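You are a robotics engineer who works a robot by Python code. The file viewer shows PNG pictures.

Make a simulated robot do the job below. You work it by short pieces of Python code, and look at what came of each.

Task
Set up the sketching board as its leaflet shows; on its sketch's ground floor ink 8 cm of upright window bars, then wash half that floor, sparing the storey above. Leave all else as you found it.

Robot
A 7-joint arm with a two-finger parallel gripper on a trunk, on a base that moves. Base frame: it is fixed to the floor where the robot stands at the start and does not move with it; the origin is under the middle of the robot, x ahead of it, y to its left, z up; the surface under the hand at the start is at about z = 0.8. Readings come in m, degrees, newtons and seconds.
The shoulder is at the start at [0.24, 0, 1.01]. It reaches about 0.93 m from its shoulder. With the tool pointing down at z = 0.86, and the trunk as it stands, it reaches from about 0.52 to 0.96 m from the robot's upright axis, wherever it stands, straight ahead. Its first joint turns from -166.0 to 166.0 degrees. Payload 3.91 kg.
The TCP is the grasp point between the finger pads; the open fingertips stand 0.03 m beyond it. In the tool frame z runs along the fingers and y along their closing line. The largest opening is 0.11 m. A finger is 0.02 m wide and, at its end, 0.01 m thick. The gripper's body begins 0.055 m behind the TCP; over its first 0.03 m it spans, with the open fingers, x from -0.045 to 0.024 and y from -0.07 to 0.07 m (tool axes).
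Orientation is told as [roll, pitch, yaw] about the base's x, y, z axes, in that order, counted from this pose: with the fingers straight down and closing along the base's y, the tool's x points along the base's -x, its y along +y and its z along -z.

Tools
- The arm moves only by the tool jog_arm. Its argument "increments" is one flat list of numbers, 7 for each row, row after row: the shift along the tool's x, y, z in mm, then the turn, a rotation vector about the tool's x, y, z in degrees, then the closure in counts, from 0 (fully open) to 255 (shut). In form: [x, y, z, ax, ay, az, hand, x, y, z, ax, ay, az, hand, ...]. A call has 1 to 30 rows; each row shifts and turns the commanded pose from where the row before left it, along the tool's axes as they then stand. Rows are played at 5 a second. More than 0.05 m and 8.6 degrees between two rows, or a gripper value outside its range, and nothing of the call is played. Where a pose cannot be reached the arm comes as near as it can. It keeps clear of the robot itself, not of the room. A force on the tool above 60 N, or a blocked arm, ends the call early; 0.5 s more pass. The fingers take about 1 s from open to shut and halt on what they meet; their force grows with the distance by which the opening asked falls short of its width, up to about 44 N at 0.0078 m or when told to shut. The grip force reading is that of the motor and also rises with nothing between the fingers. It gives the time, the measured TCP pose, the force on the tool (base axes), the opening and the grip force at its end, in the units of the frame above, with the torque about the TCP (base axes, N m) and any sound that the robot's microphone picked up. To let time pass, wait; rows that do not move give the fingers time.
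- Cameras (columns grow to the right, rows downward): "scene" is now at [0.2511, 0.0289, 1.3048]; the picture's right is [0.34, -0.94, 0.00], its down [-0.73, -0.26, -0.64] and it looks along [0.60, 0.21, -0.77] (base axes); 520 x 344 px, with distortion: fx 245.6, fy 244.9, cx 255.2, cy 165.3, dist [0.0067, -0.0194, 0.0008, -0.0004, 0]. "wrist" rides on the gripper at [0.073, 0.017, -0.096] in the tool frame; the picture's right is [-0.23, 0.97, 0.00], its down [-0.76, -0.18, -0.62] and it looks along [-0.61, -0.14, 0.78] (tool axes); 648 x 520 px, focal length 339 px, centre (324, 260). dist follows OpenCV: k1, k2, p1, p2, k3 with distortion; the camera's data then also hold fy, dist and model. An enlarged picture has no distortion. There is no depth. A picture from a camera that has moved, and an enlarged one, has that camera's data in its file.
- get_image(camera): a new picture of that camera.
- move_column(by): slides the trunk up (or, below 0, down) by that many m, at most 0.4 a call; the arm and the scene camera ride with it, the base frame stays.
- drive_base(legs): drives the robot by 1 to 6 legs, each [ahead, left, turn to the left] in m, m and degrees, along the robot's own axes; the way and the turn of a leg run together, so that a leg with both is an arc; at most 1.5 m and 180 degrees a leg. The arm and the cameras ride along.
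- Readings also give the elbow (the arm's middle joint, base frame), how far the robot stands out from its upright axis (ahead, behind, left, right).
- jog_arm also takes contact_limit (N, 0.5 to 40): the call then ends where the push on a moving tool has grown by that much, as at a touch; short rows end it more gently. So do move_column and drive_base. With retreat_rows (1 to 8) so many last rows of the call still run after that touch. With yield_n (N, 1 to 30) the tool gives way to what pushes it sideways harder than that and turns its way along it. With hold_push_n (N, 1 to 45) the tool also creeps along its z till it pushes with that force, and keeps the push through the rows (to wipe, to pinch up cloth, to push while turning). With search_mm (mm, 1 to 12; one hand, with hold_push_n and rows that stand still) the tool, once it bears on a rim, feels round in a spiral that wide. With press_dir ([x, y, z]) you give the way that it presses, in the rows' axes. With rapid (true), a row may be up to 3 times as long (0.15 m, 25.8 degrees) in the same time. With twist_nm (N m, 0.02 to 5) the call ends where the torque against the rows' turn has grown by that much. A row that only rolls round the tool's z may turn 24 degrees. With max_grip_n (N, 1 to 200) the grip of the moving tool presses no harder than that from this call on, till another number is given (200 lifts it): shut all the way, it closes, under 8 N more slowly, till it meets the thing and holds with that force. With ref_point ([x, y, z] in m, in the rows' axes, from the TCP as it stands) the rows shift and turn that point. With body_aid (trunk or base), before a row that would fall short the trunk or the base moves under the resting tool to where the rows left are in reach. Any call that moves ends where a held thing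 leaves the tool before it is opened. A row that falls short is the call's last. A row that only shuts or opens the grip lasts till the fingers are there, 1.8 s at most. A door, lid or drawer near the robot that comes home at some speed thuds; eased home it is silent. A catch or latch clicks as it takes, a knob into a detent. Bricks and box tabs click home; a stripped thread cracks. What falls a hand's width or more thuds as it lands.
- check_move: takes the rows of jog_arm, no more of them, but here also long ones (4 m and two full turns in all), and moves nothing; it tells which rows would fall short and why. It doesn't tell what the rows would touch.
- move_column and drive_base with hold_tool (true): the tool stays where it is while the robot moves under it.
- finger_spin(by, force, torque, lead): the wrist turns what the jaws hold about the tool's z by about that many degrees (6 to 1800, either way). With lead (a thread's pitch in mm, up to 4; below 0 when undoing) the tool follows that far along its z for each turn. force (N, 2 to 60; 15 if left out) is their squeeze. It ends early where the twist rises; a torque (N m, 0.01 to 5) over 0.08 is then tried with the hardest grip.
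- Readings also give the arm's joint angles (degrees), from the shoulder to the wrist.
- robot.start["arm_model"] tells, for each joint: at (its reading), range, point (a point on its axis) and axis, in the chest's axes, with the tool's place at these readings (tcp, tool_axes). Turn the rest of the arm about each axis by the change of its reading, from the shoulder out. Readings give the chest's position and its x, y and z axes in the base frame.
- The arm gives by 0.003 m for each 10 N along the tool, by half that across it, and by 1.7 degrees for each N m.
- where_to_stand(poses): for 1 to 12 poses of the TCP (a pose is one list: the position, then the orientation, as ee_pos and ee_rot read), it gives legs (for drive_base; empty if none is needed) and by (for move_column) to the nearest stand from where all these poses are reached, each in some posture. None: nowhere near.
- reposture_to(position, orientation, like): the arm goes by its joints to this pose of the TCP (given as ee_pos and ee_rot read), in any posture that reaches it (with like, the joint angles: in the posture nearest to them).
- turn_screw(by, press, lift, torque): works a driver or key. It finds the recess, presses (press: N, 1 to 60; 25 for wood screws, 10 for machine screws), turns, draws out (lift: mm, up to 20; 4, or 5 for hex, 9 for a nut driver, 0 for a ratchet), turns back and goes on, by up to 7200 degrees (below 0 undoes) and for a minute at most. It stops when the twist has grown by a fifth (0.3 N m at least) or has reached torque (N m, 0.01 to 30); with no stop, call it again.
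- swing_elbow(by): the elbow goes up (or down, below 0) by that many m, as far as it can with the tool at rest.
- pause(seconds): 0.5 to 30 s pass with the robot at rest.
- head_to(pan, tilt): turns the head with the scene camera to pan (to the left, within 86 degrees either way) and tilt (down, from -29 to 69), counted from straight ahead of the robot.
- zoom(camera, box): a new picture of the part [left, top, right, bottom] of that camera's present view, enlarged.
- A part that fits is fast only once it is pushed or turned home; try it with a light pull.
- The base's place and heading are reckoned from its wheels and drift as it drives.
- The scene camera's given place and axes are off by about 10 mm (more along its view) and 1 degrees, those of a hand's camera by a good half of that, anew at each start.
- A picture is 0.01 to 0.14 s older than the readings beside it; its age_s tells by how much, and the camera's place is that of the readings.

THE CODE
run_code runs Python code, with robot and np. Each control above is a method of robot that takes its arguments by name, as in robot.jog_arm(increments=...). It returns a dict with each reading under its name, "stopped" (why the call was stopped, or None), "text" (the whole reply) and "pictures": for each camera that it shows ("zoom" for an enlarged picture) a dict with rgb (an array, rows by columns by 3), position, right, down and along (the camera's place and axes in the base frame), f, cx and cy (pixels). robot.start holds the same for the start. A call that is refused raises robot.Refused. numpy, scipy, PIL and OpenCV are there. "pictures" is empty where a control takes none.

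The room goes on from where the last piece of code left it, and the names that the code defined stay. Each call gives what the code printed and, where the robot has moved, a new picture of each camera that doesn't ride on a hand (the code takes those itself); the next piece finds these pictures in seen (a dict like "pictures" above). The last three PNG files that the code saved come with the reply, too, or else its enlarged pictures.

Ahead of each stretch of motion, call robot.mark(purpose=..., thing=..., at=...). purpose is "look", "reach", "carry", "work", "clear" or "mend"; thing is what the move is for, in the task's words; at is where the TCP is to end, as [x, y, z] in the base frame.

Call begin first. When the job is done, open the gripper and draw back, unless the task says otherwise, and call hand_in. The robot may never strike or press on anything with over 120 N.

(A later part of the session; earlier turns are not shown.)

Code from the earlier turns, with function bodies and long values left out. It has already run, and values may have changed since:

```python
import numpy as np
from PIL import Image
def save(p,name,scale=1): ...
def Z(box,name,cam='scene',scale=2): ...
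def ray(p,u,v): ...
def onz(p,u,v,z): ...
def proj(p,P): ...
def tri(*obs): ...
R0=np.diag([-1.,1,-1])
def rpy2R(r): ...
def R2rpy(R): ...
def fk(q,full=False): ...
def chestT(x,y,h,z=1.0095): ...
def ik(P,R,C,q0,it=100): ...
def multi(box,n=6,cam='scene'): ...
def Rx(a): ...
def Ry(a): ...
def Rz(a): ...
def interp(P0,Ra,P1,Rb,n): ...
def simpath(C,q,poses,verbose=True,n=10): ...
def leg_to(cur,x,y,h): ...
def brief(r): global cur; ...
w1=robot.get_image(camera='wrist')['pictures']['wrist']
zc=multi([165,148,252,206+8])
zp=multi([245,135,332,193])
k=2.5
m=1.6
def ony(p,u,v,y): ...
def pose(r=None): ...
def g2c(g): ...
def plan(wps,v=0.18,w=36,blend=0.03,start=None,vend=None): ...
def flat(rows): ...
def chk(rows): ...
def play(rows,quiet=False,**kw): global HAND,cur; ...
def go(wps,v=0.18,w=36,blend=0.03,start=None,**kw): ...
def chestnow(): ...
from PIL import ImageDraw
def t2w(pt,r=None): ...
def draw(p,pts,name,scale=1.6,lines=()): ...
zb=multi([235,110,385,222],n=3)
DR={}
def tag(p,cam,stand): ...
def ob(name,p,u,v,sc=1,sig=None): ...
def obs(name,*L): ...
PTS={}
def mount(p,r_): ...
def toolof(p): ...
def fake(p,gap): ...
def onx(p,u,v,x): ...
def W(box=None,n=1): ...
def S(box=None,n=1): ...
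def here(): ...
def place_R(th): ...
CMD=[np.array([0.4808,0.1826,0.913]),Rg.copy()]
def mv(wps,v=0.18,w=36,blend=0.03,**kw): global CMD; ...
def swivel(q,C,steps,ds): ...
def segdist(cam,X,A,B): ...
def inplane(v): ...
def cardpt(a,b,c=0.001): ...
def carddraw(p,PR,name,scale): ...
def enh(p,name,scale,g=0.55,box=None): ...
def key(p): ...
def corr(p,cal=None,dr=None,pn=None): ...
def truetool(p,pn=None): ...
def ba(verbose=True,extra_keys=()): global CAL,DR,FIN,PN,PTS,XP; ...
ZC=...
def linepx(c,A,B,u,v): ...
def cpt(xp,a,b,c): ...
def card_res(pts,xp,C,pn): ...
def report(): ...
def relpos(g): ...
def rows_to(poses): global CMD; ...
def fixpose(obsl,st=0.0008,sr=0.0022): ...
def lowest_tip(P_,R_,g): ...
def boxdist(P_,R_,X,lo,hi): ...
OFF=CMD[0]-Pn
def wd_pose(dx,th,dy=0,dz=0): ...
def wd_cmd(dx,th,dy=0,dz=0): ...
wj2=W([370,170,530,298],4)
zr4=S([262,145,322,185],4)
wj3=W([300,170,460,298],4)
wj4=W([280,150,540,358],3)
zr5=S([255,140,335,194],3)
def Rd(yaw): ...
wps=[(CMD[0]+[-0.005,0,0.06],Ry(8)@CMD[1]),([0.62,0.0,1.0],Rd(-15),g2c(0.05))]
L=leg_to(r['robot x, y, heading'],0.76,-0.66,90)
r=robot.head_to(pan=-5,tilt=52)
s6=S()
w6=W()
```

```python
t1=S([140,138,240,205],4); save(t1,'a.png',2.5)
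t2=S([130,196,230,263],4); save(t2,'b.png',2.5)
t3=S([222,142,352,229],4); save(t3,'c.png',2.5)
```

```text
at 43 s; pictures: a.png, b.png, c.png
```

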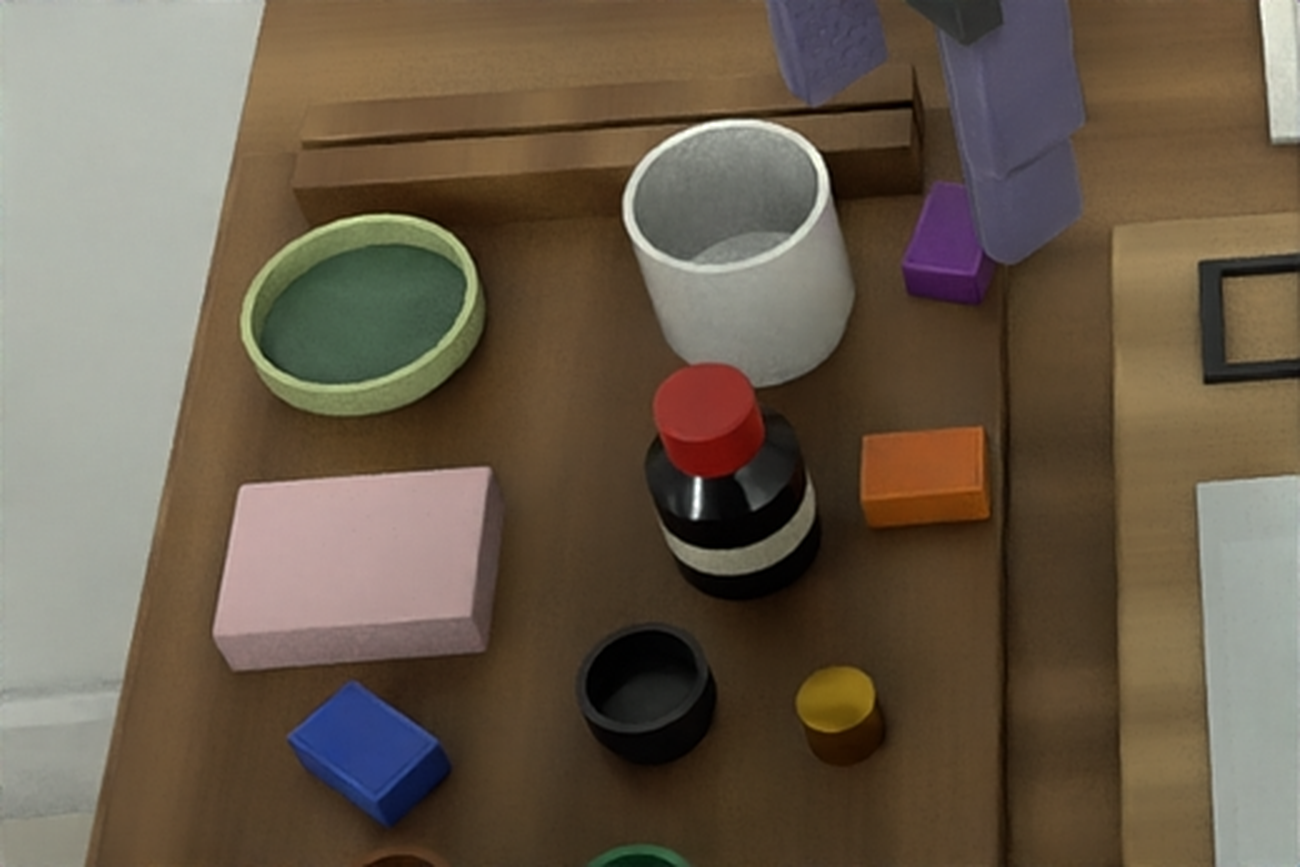

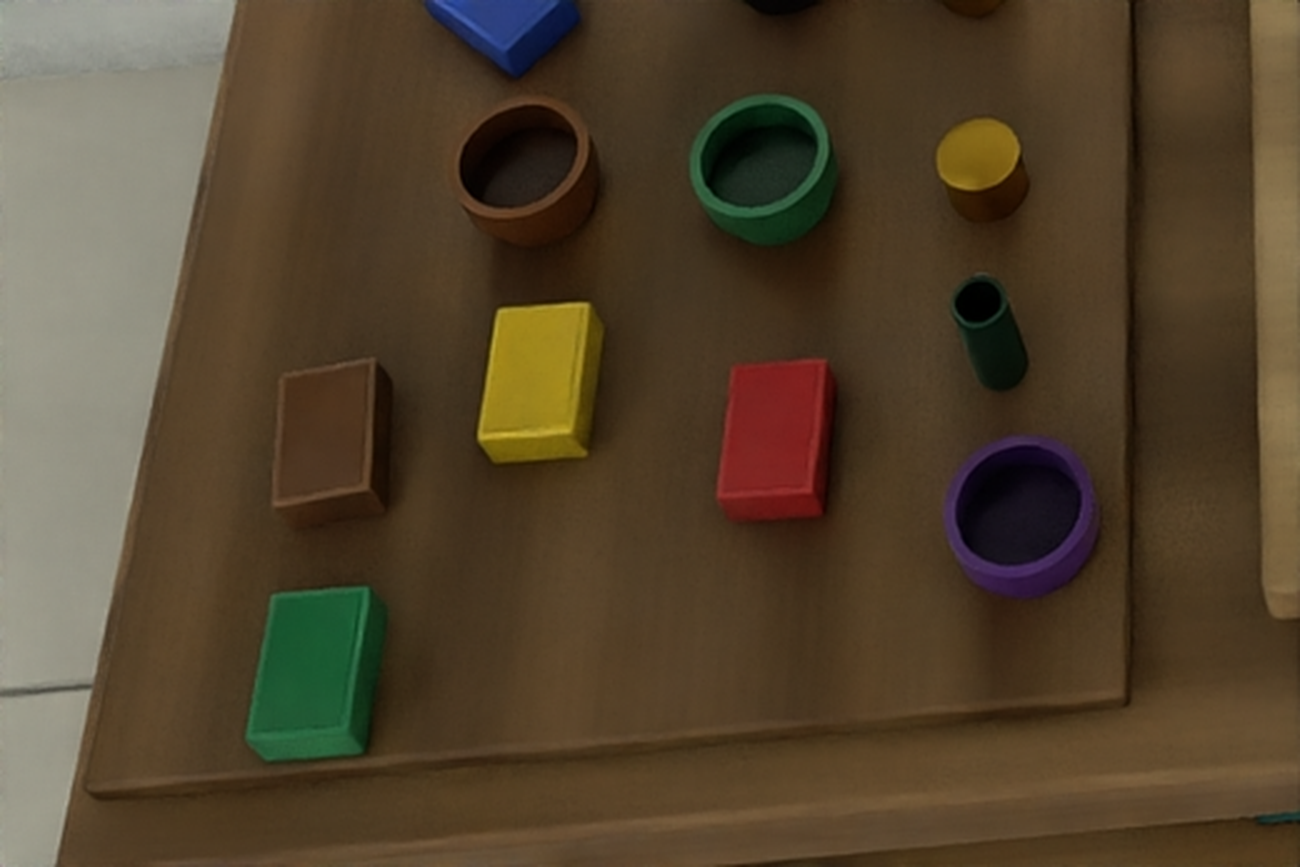

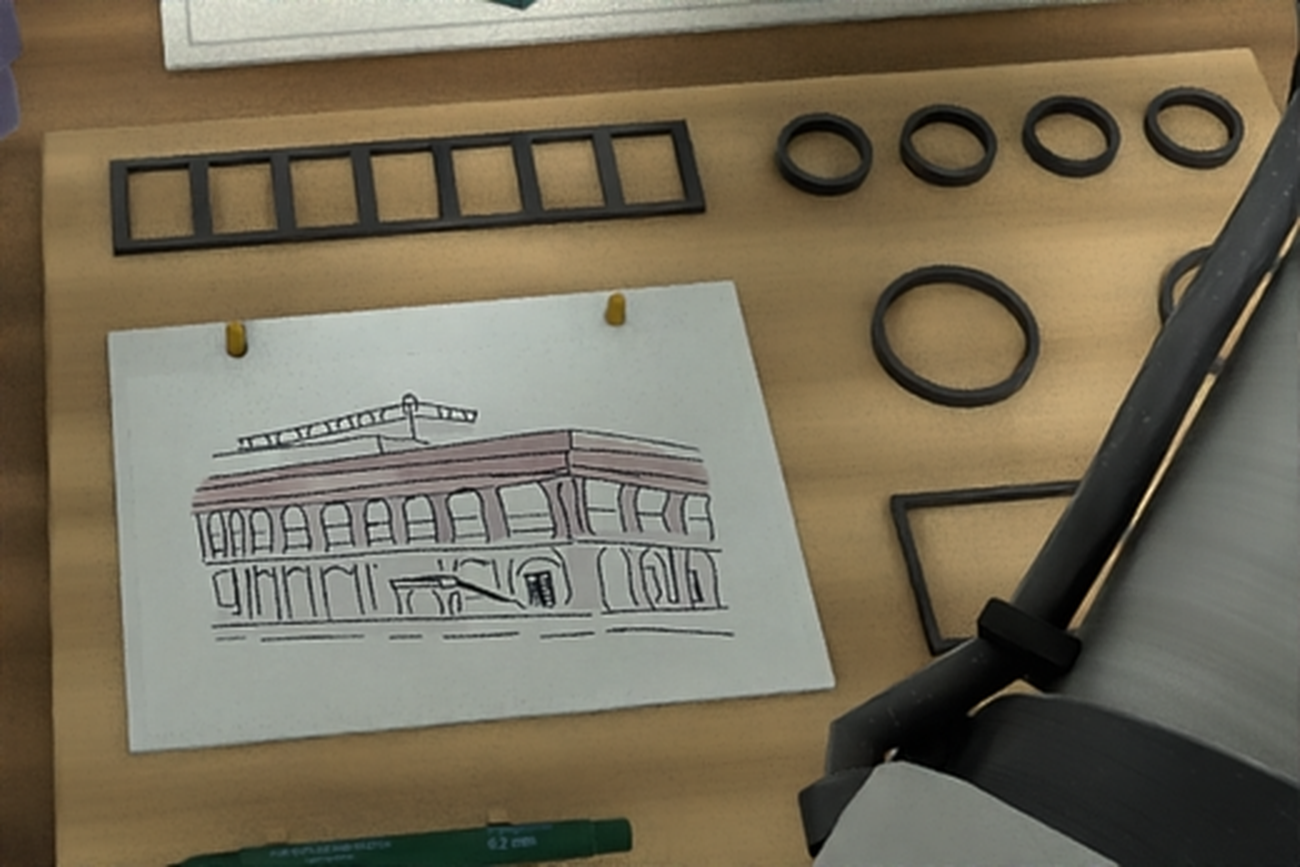

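```python
u1=W([290,0,560,216],3); save(u1,'a.png',1.6)
u2=W([250,170,420,360],3); save(u2,'b.png',1.6)
u3=W([50,50,300,380],3); save(u3,'c.png',1.6)
```

```text
at 43 s; pictures: a.png, b.png, c.png
```

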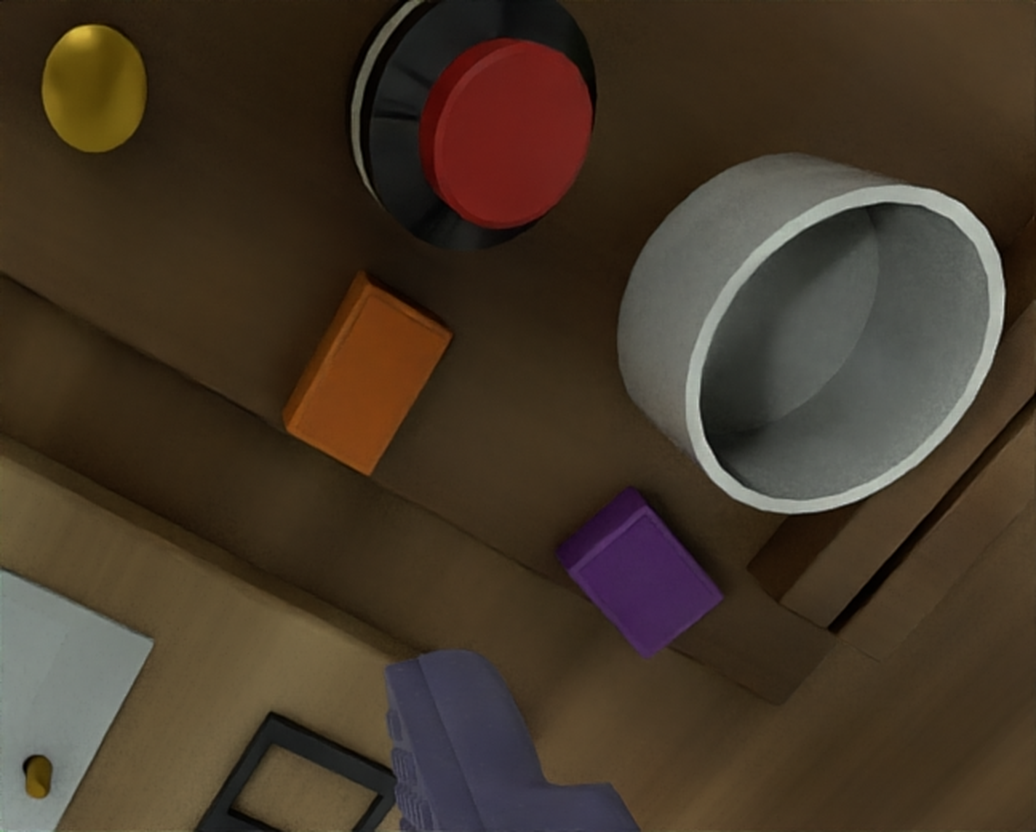

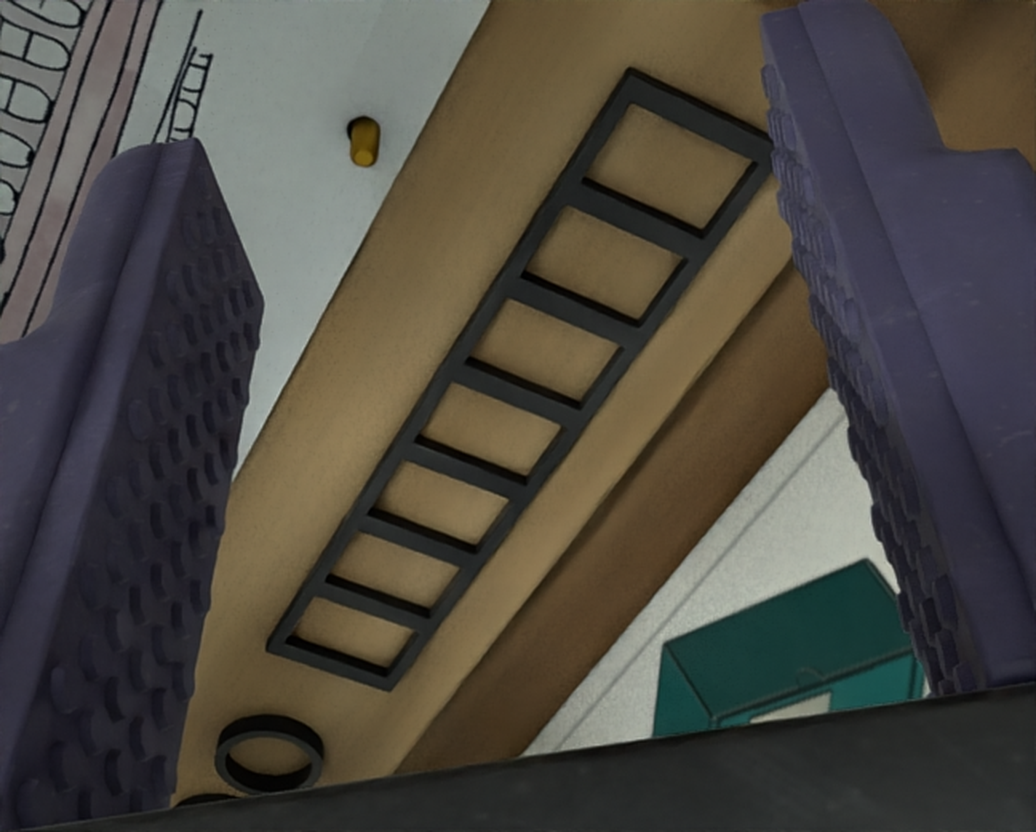

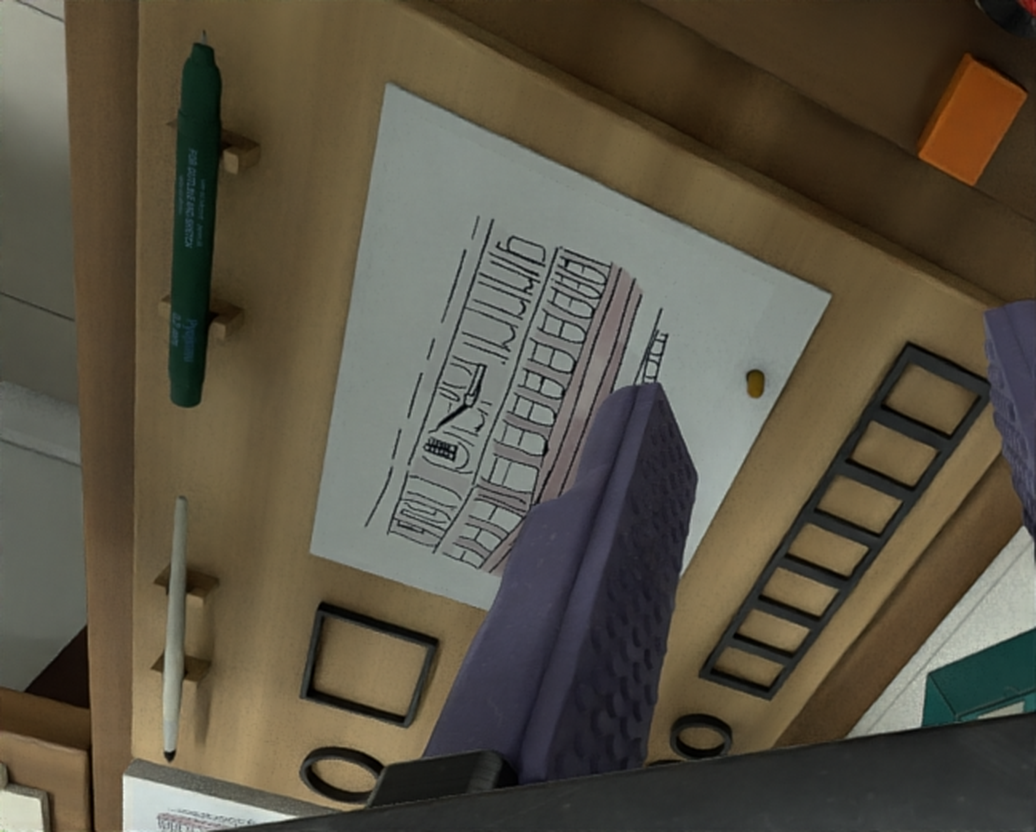

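```python
EXTRA=[];XP=np.zeros(0);REF=3;DR[2]=np.zeros(3)
obs('pin1top',(t3,235,326,k),(u2,364,158,m),(wj4,450,419,m),(zr5,363,510,k));obs('pin2top',(t3,615,298,k),(wj4,50,335,m),(zr5,686,229,k))
obs('ladTL',(t3,110,161,k));obs('ladBL',(t3,112,250,k),(u2,627,76,m));obs('ladBR',(t3,706,206,k),(u2,266,650,m),(wj4,56,472,m));obs('ladTR',(t3,685,121,k),(u2,389,691,m),(zp,615,110,k))
obs('or1',(t1,983,427,k),(u1,370,474,m));obs('or2',(t1,985,488,k),(u1,286,430,m));obs('or3',(t1,861,498,k),(u1,370,281,m),(zc,1204,583,k));obs('or4',(t1,862,435,k),(u1,453,336,m))
obs('pu1',(u1,646,657,m));obs('pu4',(u1,723,597,m),(t1,936,183,k));obs('pu3',(u1,645,505,m),(t1,902,262,k))
obs('redcap',(t1,705,403,k),(u1,513,135,m));obs('cuprim',(t1,727,195,k),(u1,846,349,m,2));obs('gold1',(t1,836,699,k),(u1,95,90,m,2));obs('gold2',(t2,979,153,k));obs('saucer',(t1,361,305,k))
obs('fTL',(t3,108,333,k),(u3,831,295,m),(zr5,209,624,k),(wj4,765,513,m));obs('fBL',(t3,129,750,k),(u3,387,84,m));obs('fBR',(t3,834,685,k),(u3,310,552,m));obs('fTR',(t3,734,281,k),(wj4,24,355,m))
obs('sqTL',(t3,891,495,k),(u3,439,641,m),(zb,762,351,k));obs('sqBL',(u3,319,609,m),(zb,854,400,k));obs('sqTR',(u3,411,726,m),(zb,833,283,k));obs('sqBR',(u3,300,700,m),(zb,925,326,k))
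obs('brushtip',(u3,169,762,m),(zb,1093,289,k));obs('brushend',(u3,181,496,m),(zb,915,502,k));obs('pentip',(u3,205,32,m),(zb,697,744,k));obs('penend',(u3,185,404,m,2),(zb,858,560,k,2))
obs('ring1',(t3,825,149,k),(u2,270,762,m),(zb,544,222,k));obs('ring2',(t3,948,141,k),(zb,590,184,k));obs('ring3',(t3,1072,132,k),(zb,636,148,k));obs('ring4',(t3,1195,123,k),(zb,678,114,k));obs('ringS',(t3,956,331,k),(zb,698,262,k))
obs('brcup',(t2,522,157,k),(w1,372,87,1.5));obs('grcup',(t2,761,156,k),(w1,341,186,1.5));obs('pucup',(t2,1020,507,k),(w1,174,226,1.5));obs('bkcup',(t1,644,678,k),(w1,444,222,1.5));obs('pencap',(t2,978,300,k),(w1,240,248,1.5))
ZC.append(lambda p:np.r_[[p[n][2]-p['pin1base'][2]-0.002 for n in ('fTL','fBL','fBR','fTR')],[p[n][2]-p['ladBL'][2] for n in('ladTL','ladBR','ladTR')]]/0.0003)
import time;t_=time.time();ba();print(time.time()-t_)
for n,v in PTS.items():print(n,v)
```

```text
redcap w 1 339 [-2.2  0.4]
saucer s 2 1286 [-0.3  3.2]
cardTL s 2 1286 [2.8 2.1]
cardBR w 1 339 [1.2 0.8]
ladTL w 2 654 [0.3 2.2]
or2 w 2 1000 [-4.7  0.2]
gold2 w 2 339 [ 2.1 -0.2]
pin1base w 2 846 [-2.3  0.6]
hmTL w 2 339 [2.3 0.9]
ladBL s 3 977 [ 1.8 -0.3]
cuprim w 3 815 [-0.8  4.6]
w [-1.2223  1.3096  5.0902] [-0.3183 -0.4239  0.1604] sd [0.2938 0.5233 0.671 ] [0.0929 0.1029 0.0957]
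s [-0.102   1.9174  7.9114] [0.3017 0.1705 0.5913] sd [1.457  1.5194 1.7103] [0.1094 0.1087 0.0914]
[0.0095 0.0009 0.0292] {1: array([-0.009 ,  0.0013, -0.0067]), 2: array([-0.0065,  0.0016, -0.0055])} cost 82.42632937801183 490 []
100.3199553489685
cardBL [0.4789 0.1879 0.8074]
cardBR [0.6778 0.1854 0.8074]
cardTL [0.4788 0.1843 0.9525]
cardTR [0.6778 0.1836 0.9524]
cuprim [0.6169 0.1323 0.8573]
gold1 [0.6422 0.0059 0.8221]
gold2 [ 0.6461 -0.0477  0.8224]
hmTL [1.64   0.2405 1.0631]
hmTR [ 1.6384 -0.177   1.0631]
hole1 [0.5191 0.1865 0.9409]
ladBL [0.731  0.0926 0.8208]
ladBR [0.9235 0.0912 0.8208]
ladTL [0.7305 0.13   0.8207]
or1 [0.6753 0.0834 0.82  ]
or2 [0.6757 0.064  0.8201]
pin1base [0.7665 0.051  0.8173]
pin1top [0.7667 0.0511 0.8304]
pin2base [0.8863 0.0501 0.8175]
pin2top [0.8862 0.0501 0.8303]
pu1 [0.6808 0.1595 0.8204]
redcap [0.6167 0.0629 0.8639]
saucer [0.5195 0.1325 0.8256]
bkcup [0.5987 0.0128 0.8269]
brcup [ 0.5479 -0.0406  0.8258]
brushend [ 0.9108 -0.129   0.8267]
brushtip [ 1.0952 -0.1277  0.8302]
fBL [ 0.7275 -0.0835  0.8193]
fBR [ 0.9267 -0.0832  0.8193]
fTL [0.7272 0.061  0.8195]
fTR [0.9271 0.0618 0.8193]
grcup [ 0.6    -0.0458  0.8263]
ladTR [0.9237 0.1283 0.8208]
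or3 [0.646  0.0643 0.8199]
or4 [0.6466 0.0832 0.8209]
pencap [ 0.6501 -0.0909  0.838 ]
penend [ 0.862  -0.1274  0.8295]
pentip [ 0.7329 -0.1266  0.829 ]
pu3 [0.6548 0.1358 0.823 ]
pu4 [0.6629 0.1651 0.8198]
pucup [ 0.6575 -0.1314  0.8255]
ring1 [0.9672 0.1101 0.8221]
ring2 [1.0086 0.1094 0.8226]
ring3 [1.0502 0.108  0.8237]
ring4 [1.0924 0.1082 0.8232]
ringS [0.9911 0.032  0.8233]
sqBL [ 0.9569 -0.0751  0.8217]
sqBR [ 1.0255 -0.0758  0.8221]
sqTL [ 0.9575 -0.0237  0.8195]
sqTR [ 1.0295 -0.0245  0.8169]
at 43 s; pictures: none, as the robot has not moved
```

```python
from scipy.ndimage import map_coordinates,gaussian_filter
def projN(c,X):
    X=np.asarray(X,float);q=X-c['position'];zz=q@c['along'];x=q@c['right']/zz;y=q@c['down']/zz
    if c.get('dist') is not None:
        k1,k2,p1,p2,k3=c['dist'];r2=x*x+y*y;s=1+k1*r2+k2*r2**2+k3*r2**3
        x,y=x*s+2*p1*x*y+p2*(r2+2*x*x),y*s+p1*(r2+2*y*y)+2*p2*x*y
    return np.stack([c['cx']+c['f']*x,c['cy']+c.get('fy',c['f'])*y],-1)
def samp(img,uv):
    return np.stack([map_coordinates(img[...,i],[uv[...,1]-0.5,uv[...,0]-0.5],order=1,mode='nearest') for i in range(3)],-1)
def ortho(p,x0,x1,y0,y1,z,ppm=8,name=None,grid=0.01,g=0.8,marks=()):
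    c=corr(p);xs=np.arange(x0,x1,0.001/ppm)+0.0005/ppm;ys=np.arange(y1,y0,-0.001/ppm)-0.0005/ppm;X,Y=np.meshgrid(xs,ys)
    a=samp(p['rgb'].astype(float),projN(c,np.stack([X,Y,np.full_like(X,z)],-1)))
    if name is None: return a
    im=Image.fromarray((255*(np.clip(a,0,255)/255)**g).astype(np.uint8));d=ImageDraw.Draw(im);T=lambda x,y:((x-x0)*1000*ppm,(y1-y)*1000*ppm)
    if grid:
        for x in np.arange(np.ceil(x0/grid)*grid,x1,grid):
            d.line([T(x,y1),(T(x,y1)[0],8)],fill=(255,255,0));d.text((T(x,y1)[0]+2,8),'%.0f'%(x*1000),fill=(255,255,0))
            for y in np.arange(np.ceil(y0/grid)*grid,y1,grid): u,v=T(x,y);d.ellipse([u-1,v-1,u+1,v+1],fill=(255,255,0))
        for y in np.arange(np.ceil(y0/grid)*grid,y1,grid): d.text((2,T(x0,y)[1]-5),'%.0f'%(y*1000),fill=(255,255,0))
    for L in marks: d.line([T(*q[:2]) for q in L],fill=(0,255,255))
    im.save(name);return a
def circ(r,n=72,a0=0,a1=360):
    t=np.radians(np.linspace(a0,a1,n));N=np.stack([np.cos(t),np.sin(t),0*t],1);return r*N,N
def rect(a,b,n=14,f=0.85):
    s=np.linspace(-f,f,n);o=np.ones(n);z=0*s
    P_=np.vstack([np.c_[a/2*o,b/2*s,z],np.c_[-a/2*s,b/2*o,z],np.c_[-a/2*o,-b/2*s,z],np.c_[a/2*s,-b/2*o,z]]);N=np.vstack([np.c_[o,z,z],np.c_[z,o,z],np.c_[-o,z,z],np.c_[z,-o,z]]);return P_,N
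def edgefit(p,shape,X0,yaw0=0,rng=0.003,yrng=0,eps=0.00025,show=None,scale=1.6):
    """slide a level outline (points, normals) till it lies on the picture's edges"""
    c=corr(p);img=gaussian_filter(np.sqrt(p['rgb'].astype(float)),(0.8,0.8,0));P_,N=shape
    def score(dx,dy,ya):
        Q=Rz(ya);A=P_@Q.T+np.array(X0)+np.stack([dx,dy,0*dx],-1)[...,None,:];n=N@Q.T
        d=np.linalg.norm(samp(img,projN(c,A+eps*n))-samp(img,projN(c,A-eps*n)),axis=-1);return np.sqrt(d).mean(-1)
    best=(0,0,yaw0)
    for R_,st,yr,ys in ((rng,0.0003,yrng,1.0),(0.0004,0.00008,min(yrng,1.0),0.25)):
        g=np.arange(-R_,R_+1e-9,st);DX,DY=np.meshgrid(best[0]+g,best[1]+g);bs=-1;b0=best
        for ya in b0[2]+np.arange(-yr,yr+1e-9,ys):
            s=score(DX,DY,ya);i=np.unravel_index(s.argmax(),s.shape)
            if s[i]>bs:bs=s[i];best=(DX[i],DY[i],ya)
    X=np.array(X0)+[best[0],best[1],0]
    if show: dots(p,[P_@Rz(best[2]).T+X],show,scale)
    return X,best[2],bs
def dots(p,sets,name,scale=1.6,g=0.75):
    c=corr(p);im=Image.fromarray((255*(p['rgb']/255.)**g).astype(np.uint8));im=im.resize((int(im.width*scale),int(im.height*scale)),Image.LANCZOS);d=ImageDraw.Draw(im)
    for j,S_ in enumerate(sets):
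        for u,v in projN(c,np.atleast_2d(S_))*scale:d.ellipse([u-1,v-1,u+1,v+1],fill=[(0,255,255),(255,0,255),(255,255,0),(255,0,0)][j%4])
    im.save(name)
def Wat(X,half=55,n=2):
    """enlarged hand picture around a world point"""
    u,v=proj(corr(W()),X);hv=half*520/648;u=np.clip(u,half,648-half);v=np.clip(v,hv,520-hv)
    return W([int(u-half),int(v-hv),int(u+half),int(v+hv)],n)
def Sat(X,half=44,n=3):
    u,v=proj(corr(S()),X);hv=half*344/520;u=np.clip(u,half,520-half);v=np.clip(v,hv,344-hv)
    return S([int(u-half),int(v-hv),int(u+half),int(v+hv)],n)
Pq,Rq=truetool(w6); CMD=[Pq.copy(),Rd(40.0)]; print(Pq,R2rpy(Rq))
robot.mark(purpose='reach',thing='brass cap',at=[0.642,0.006,0.841])
r=mv([([0.645,0.008,0.93],Rd(3),g2c(0.036)),([0.6422,0.0059,0.875],Rd(0),g2c(0.036))],v=0.15)
a=Wat(PTS['gold1'],70); print(toolof(a)[0],R2rpy(toolof(a)[1]))
print(edgefit(a,circ(0.008),PTS['gold1'],show='a.png'))
s7=S();save(s7,'s.png',2)
```

```text
[0.6847 0.0377 0.9999] [-0.0825  0.0642 40.1067]
t 45.4 stop None | pos [0.6421, 0.0056, 0.876] rot [-0.2, 0.1, 0.1] F [-0.3, 0.5, 0.3] M [0.0, -0.01, 0.03] gap 0.0361 grip 0.1 
   q [40.2, 100.9, -109.0, 116.1, -88.0, 68.2, -16.6] elbow [0.956, -0.1253, 1.2147] chest [0.7476, -0.5169, 1.1555]
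   >> joints allow a turn about the tool's z of: [190.0, -150.0]
[0.6414 0.0051 0.8757] [-0.1517  0.1816  0.1534]
(array([0.6428, 0.0073, 0.8221]), np.float64(0.0), np.float64(1.2968476979795212))
at 45 s; pictures: scene, a.png, s.png
```

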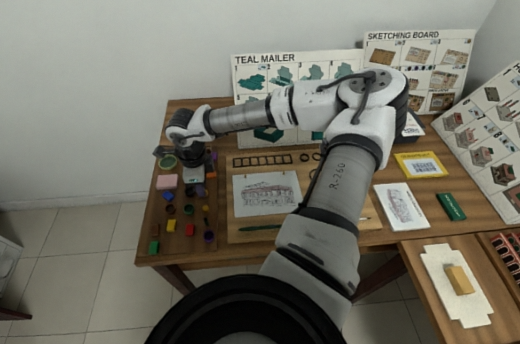

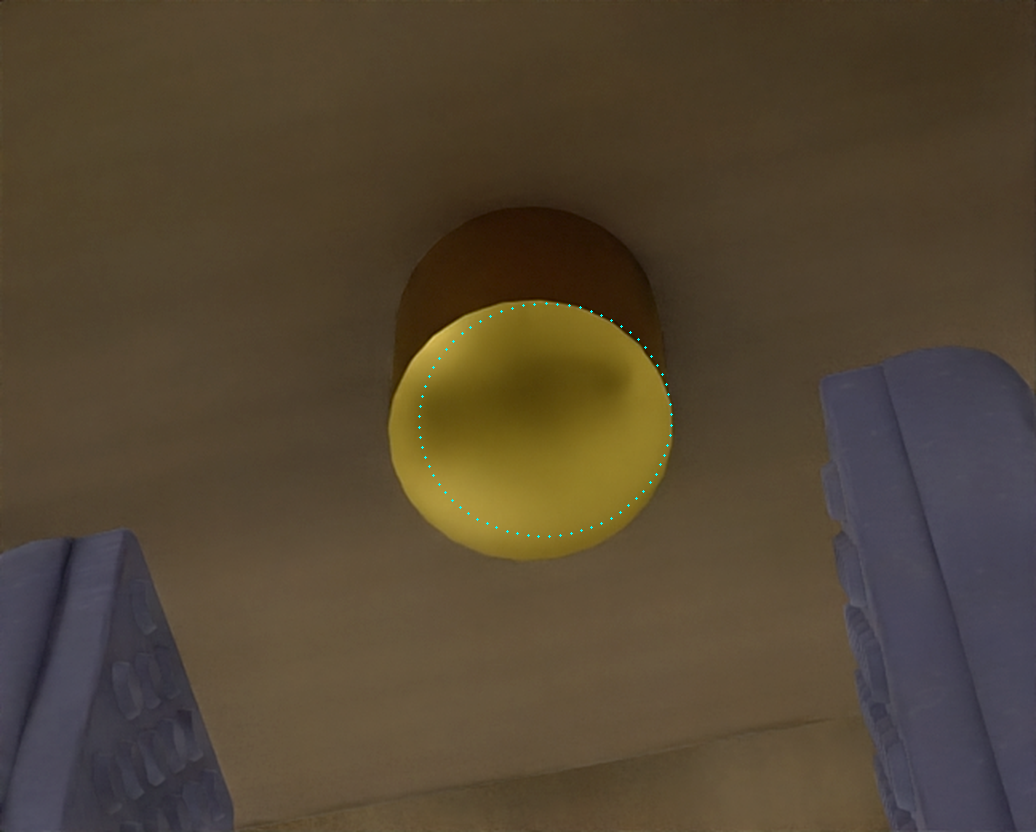

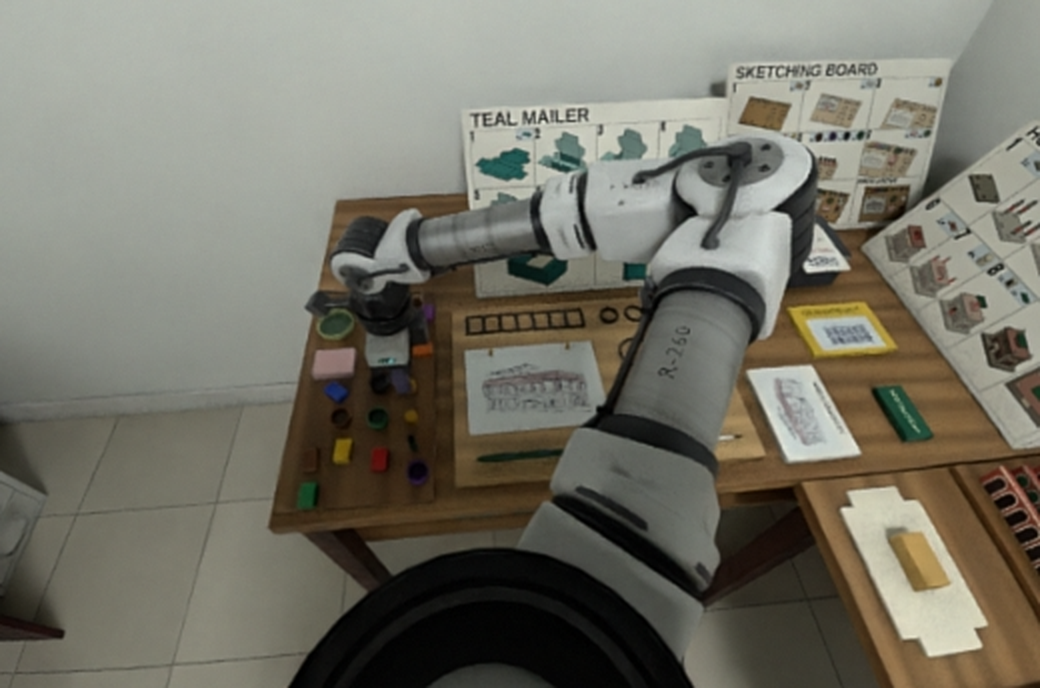

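```python
X,_,sc=edgefit(a,circ(0.009),PTS['gold1']);print(X,sc)
print(edgefit(a,circ(0.009,40,110,250),[X[0],X[1],0.807]))
l1=S([400,25,487,83],6);save(l1,'a.png',2.5)
l2=S([400,62,480,115],6);save(l2,'b.png',2.5)
l3=S([425,86,465,113],8);save(l3,'c.png',2.5)
```

```text
[0.6434 0.0062 0.8221] 2.3030201103830286
(array([0.6434, 0.0063, 0.807 ]), np.float64(0.0), np.float64(1.6178365224653277))
at 45 s; pictures: a.png, b.png, c.png
```

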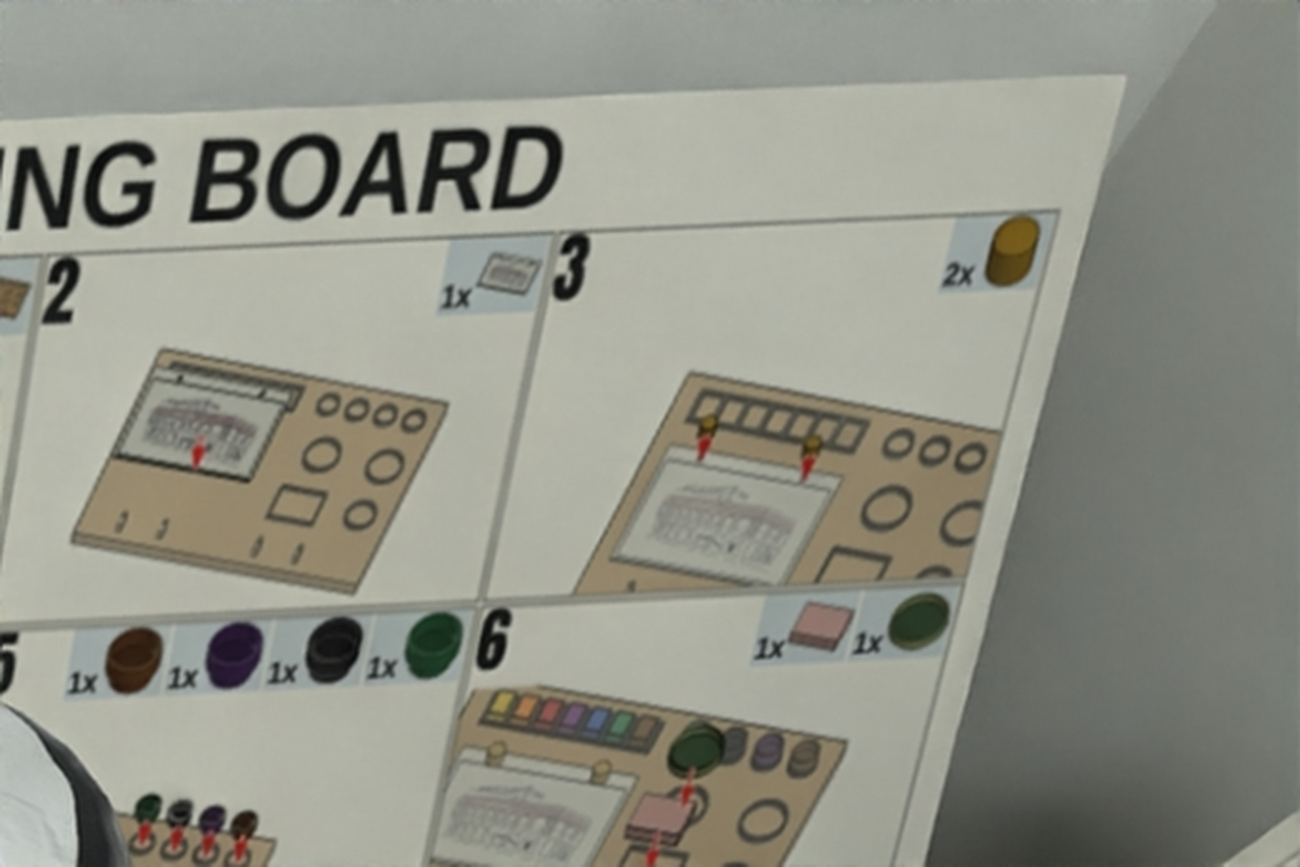

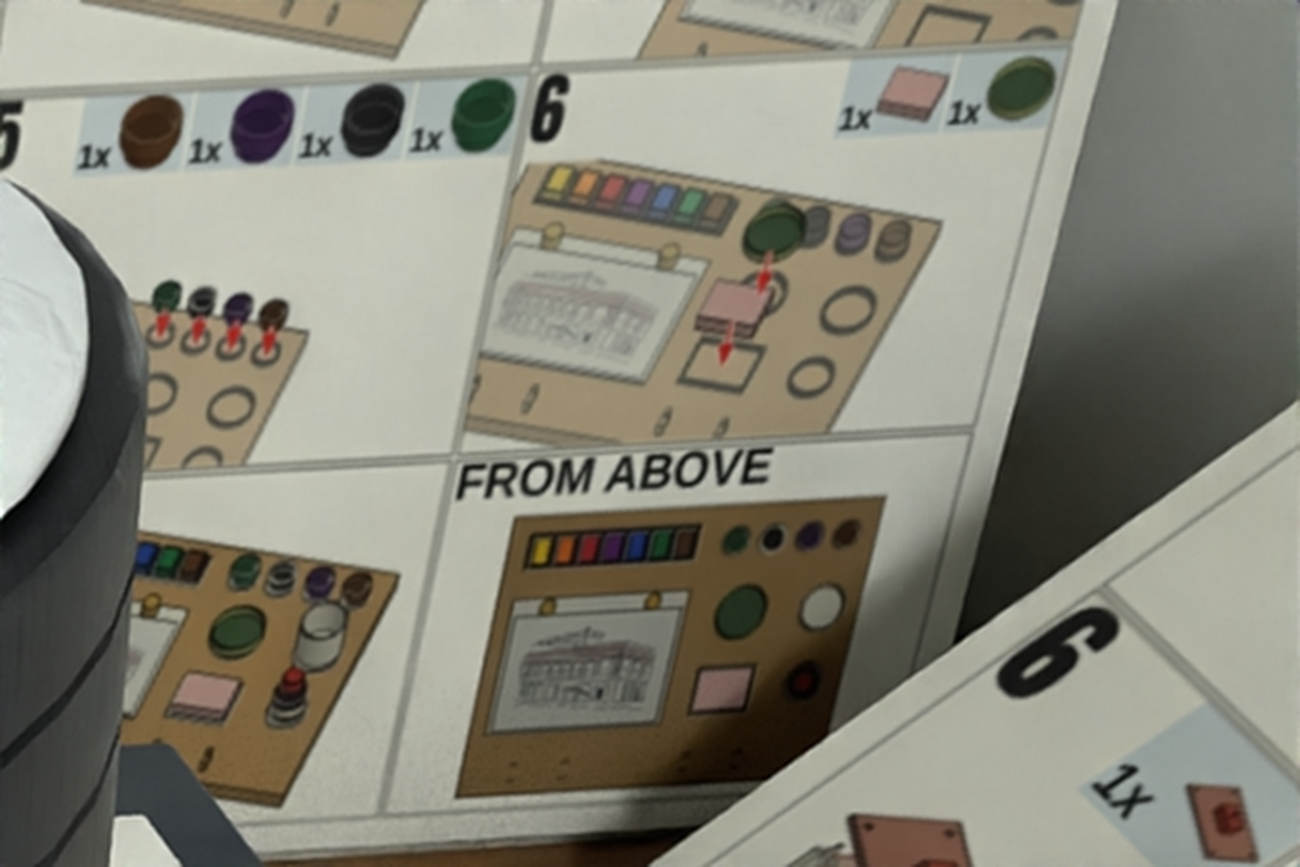

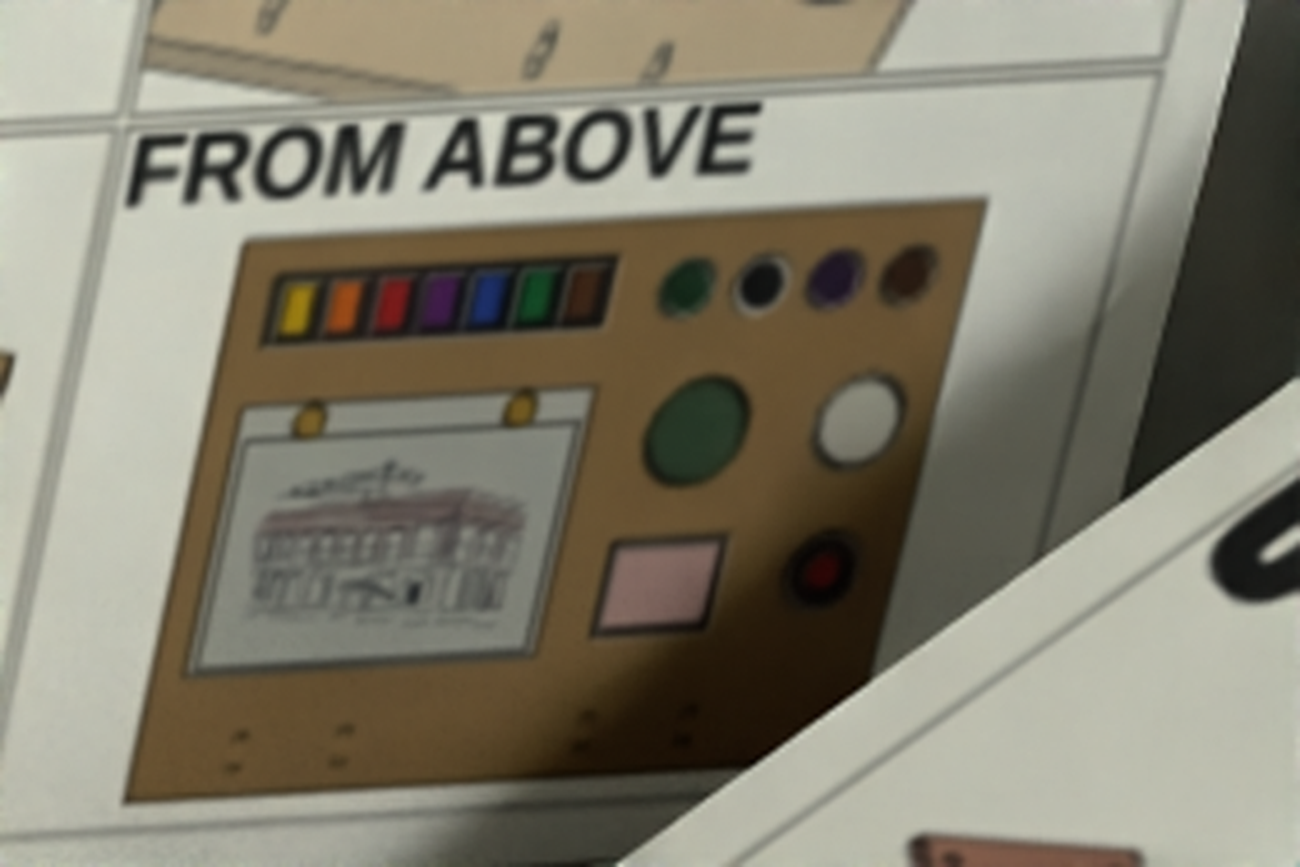

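```python
def shut(**kw): return play([[0,0,0,0,0,0,255]],**kw)
def opento(g,**kw): return play([[0,0,0,0,0,0,g2c(g)]],**kw)
def rel(p,X): return np.array(X)-truetool(p)[0]
d=rel(a,X); tgt=np.r_[CMD[0][:2]+d[:2],0.841]
r=mv([(tgt+[0,0,0.02],None,g2c(0.032)),(tgt,None,g2c(0.03))],v=0.08,blend=0.02,quiet=True)
r=shut()
robot.mark(purpose='carry',thing='brass cap',at=[0.886,0.05,0.853])
r=mv([(tgt+[0,0,0.06],),([0.87,0.047,0.905],),([0.8865,0.0505,0.885],None,None,0.08)])
a=Wat(t2w([0,0,0.045]),70,3); Pt,Rt=truetool(a); print(Pt)
Xc,_,sc=edgefit(a,circ(0.009,50,110,250),Pt+[0,0,0.807-0.841]); print('cap bottom',Xc-Pt,sc)
Xt,_,sc=edgefit(a,circ(0.009,50,110,250),Pt+[0,0,0.8221-0.841]); print('cap top',Xt-Pt,sc)
dots(a,[circ(0.009)[0]+Xc,circ(0.009)[0]+Xt,circ(0.0019)[0]+PTS['pin2top'],circ(0.003)[0]+PTS['pin2base']+[0,0,0.002]],'a.png')
```

```text
t 47.4 stop None | pos [0.644, 0.006, 0.842] rot [-0.3, 0.2, 0.1] F [0.2, 1.0, 0.2] M [0.03, -0.01, -0.02] gap 0.0167 grip 43.5 
   q [39.3, 98.1, -112.5, 114.5, -91.5, 66.1, -16.4] elbow [0.9506, -0.1173, 1.1941] chest [0.7477, -0.5169, 1.1555]
   >> mean force: [0.19, 0.08, -0.08]
   >> joints allow a turn about the tool's z of: [190.0, -150.0]
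t 50.2 stop None | pos [0.8874, 0.05, 0.8852] rot [-0.2, -0.2, 0.2] F [-0.3, 0.1, -0.9] M [-0.02, 0.0, 0.03] gap 0.0167 grip 44.0 
   q [65.6, 101.8, -109.3, 105.5, -83.1, 68.8, -53.7] elbow [1.0615, -0.2381, 1.2208] chest [0.7477, -0.5169, 1.1555]
   >> joints allow a turn about the tool's z of: [230.0, -110.0]
[0.8879 0.0501 0.8845]
cap bottom [-0.0004 -0.0002 -0.034 ] 2.4912353065668937
cap top [-0.0005 -0.0002 -0.0189] 1.5667491088909407
at 50 s; pictures: scene, a.png
```

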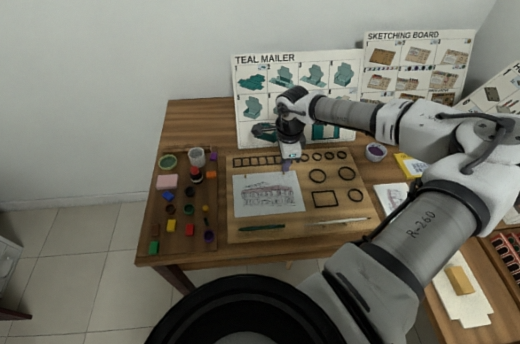

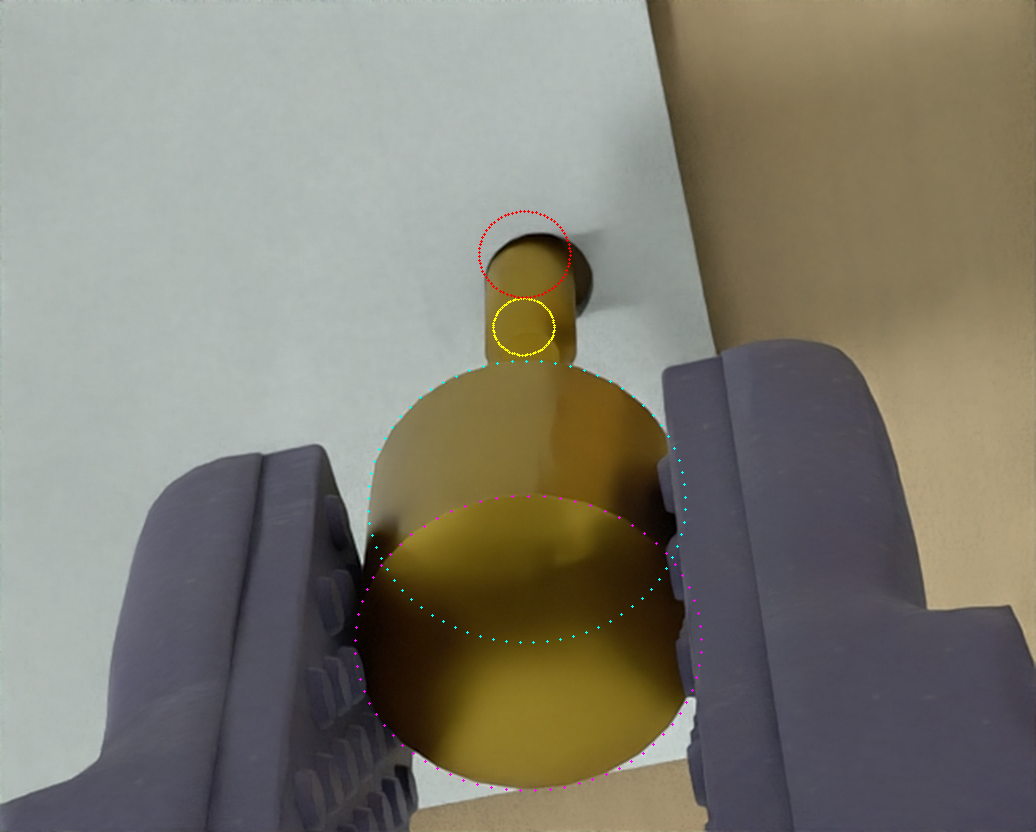

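```python
Xp,_,sc=edgefit(a,circ(0.003,40,100,260),PTS['pin2base']+[0.002,0,0.002],rng=0.001,eps=0.00015); print(Xp,sc, 'pin-cap',Xp-Xc)
b=Sat(PTS['pin2top']+[0,0,0.015],30,6)
dots(b,[circ(0.009,36)[0]+Xc,circ(0.003,20)[0]+Xp],'b.png',2.5)
print(onz(corr(a),531/m,362/m,0.8304))
```

```text
[0.8879 0.0508 0.8195] 2.6436264989724245 pin-cap [ 0.0003  0.001  -0.0311]
[0.8886 0.05   0.8304]
at 50 s; pictures: b.png
```

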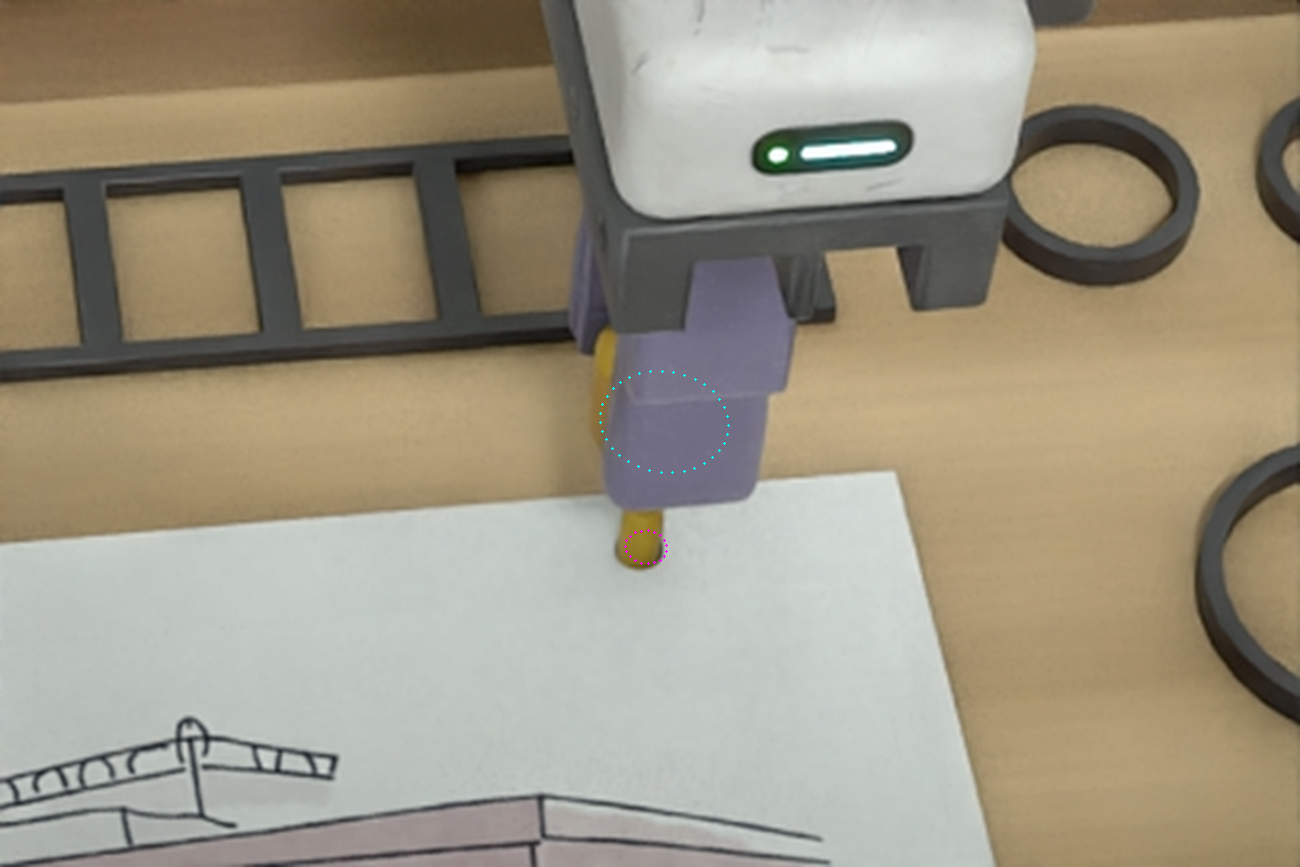

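```python
xy=CMD[0][:2]+[0.0005,0.0003]
r=mv([(np.r_[xy,0.868],None,None,0.025),(np.r_[xy,0.852],None,None,0.012)],blend=0.02,contact_limit=8)
a=Wat(t2w([0,0,0.035]),70,2); save(a,'a.png',1.6); print(truetool(a)[0])
```

```text
t 52.8 stop None | pos [0.8879, 0.0502, 0.8559] rot [-0.1, -0.2, 0.2] F [-0.1, -0.6, 5.5] M [-0.04, -0.01, 0.02] gap 0.0167 grip 43.8 
   q [64.7, 99.4, -112.1, 104.4, -85.9, 66.8, -53.2] elbow [1.0563, -0.237, 1.2017] chest [0.7476, -0.5173, 1.1557]
   >> joints allow a turn about the tool's z of: [240.0, -110.0]
[0.8878 0.05   0.8558]
at 53 s; pictures: scene, a.png
```

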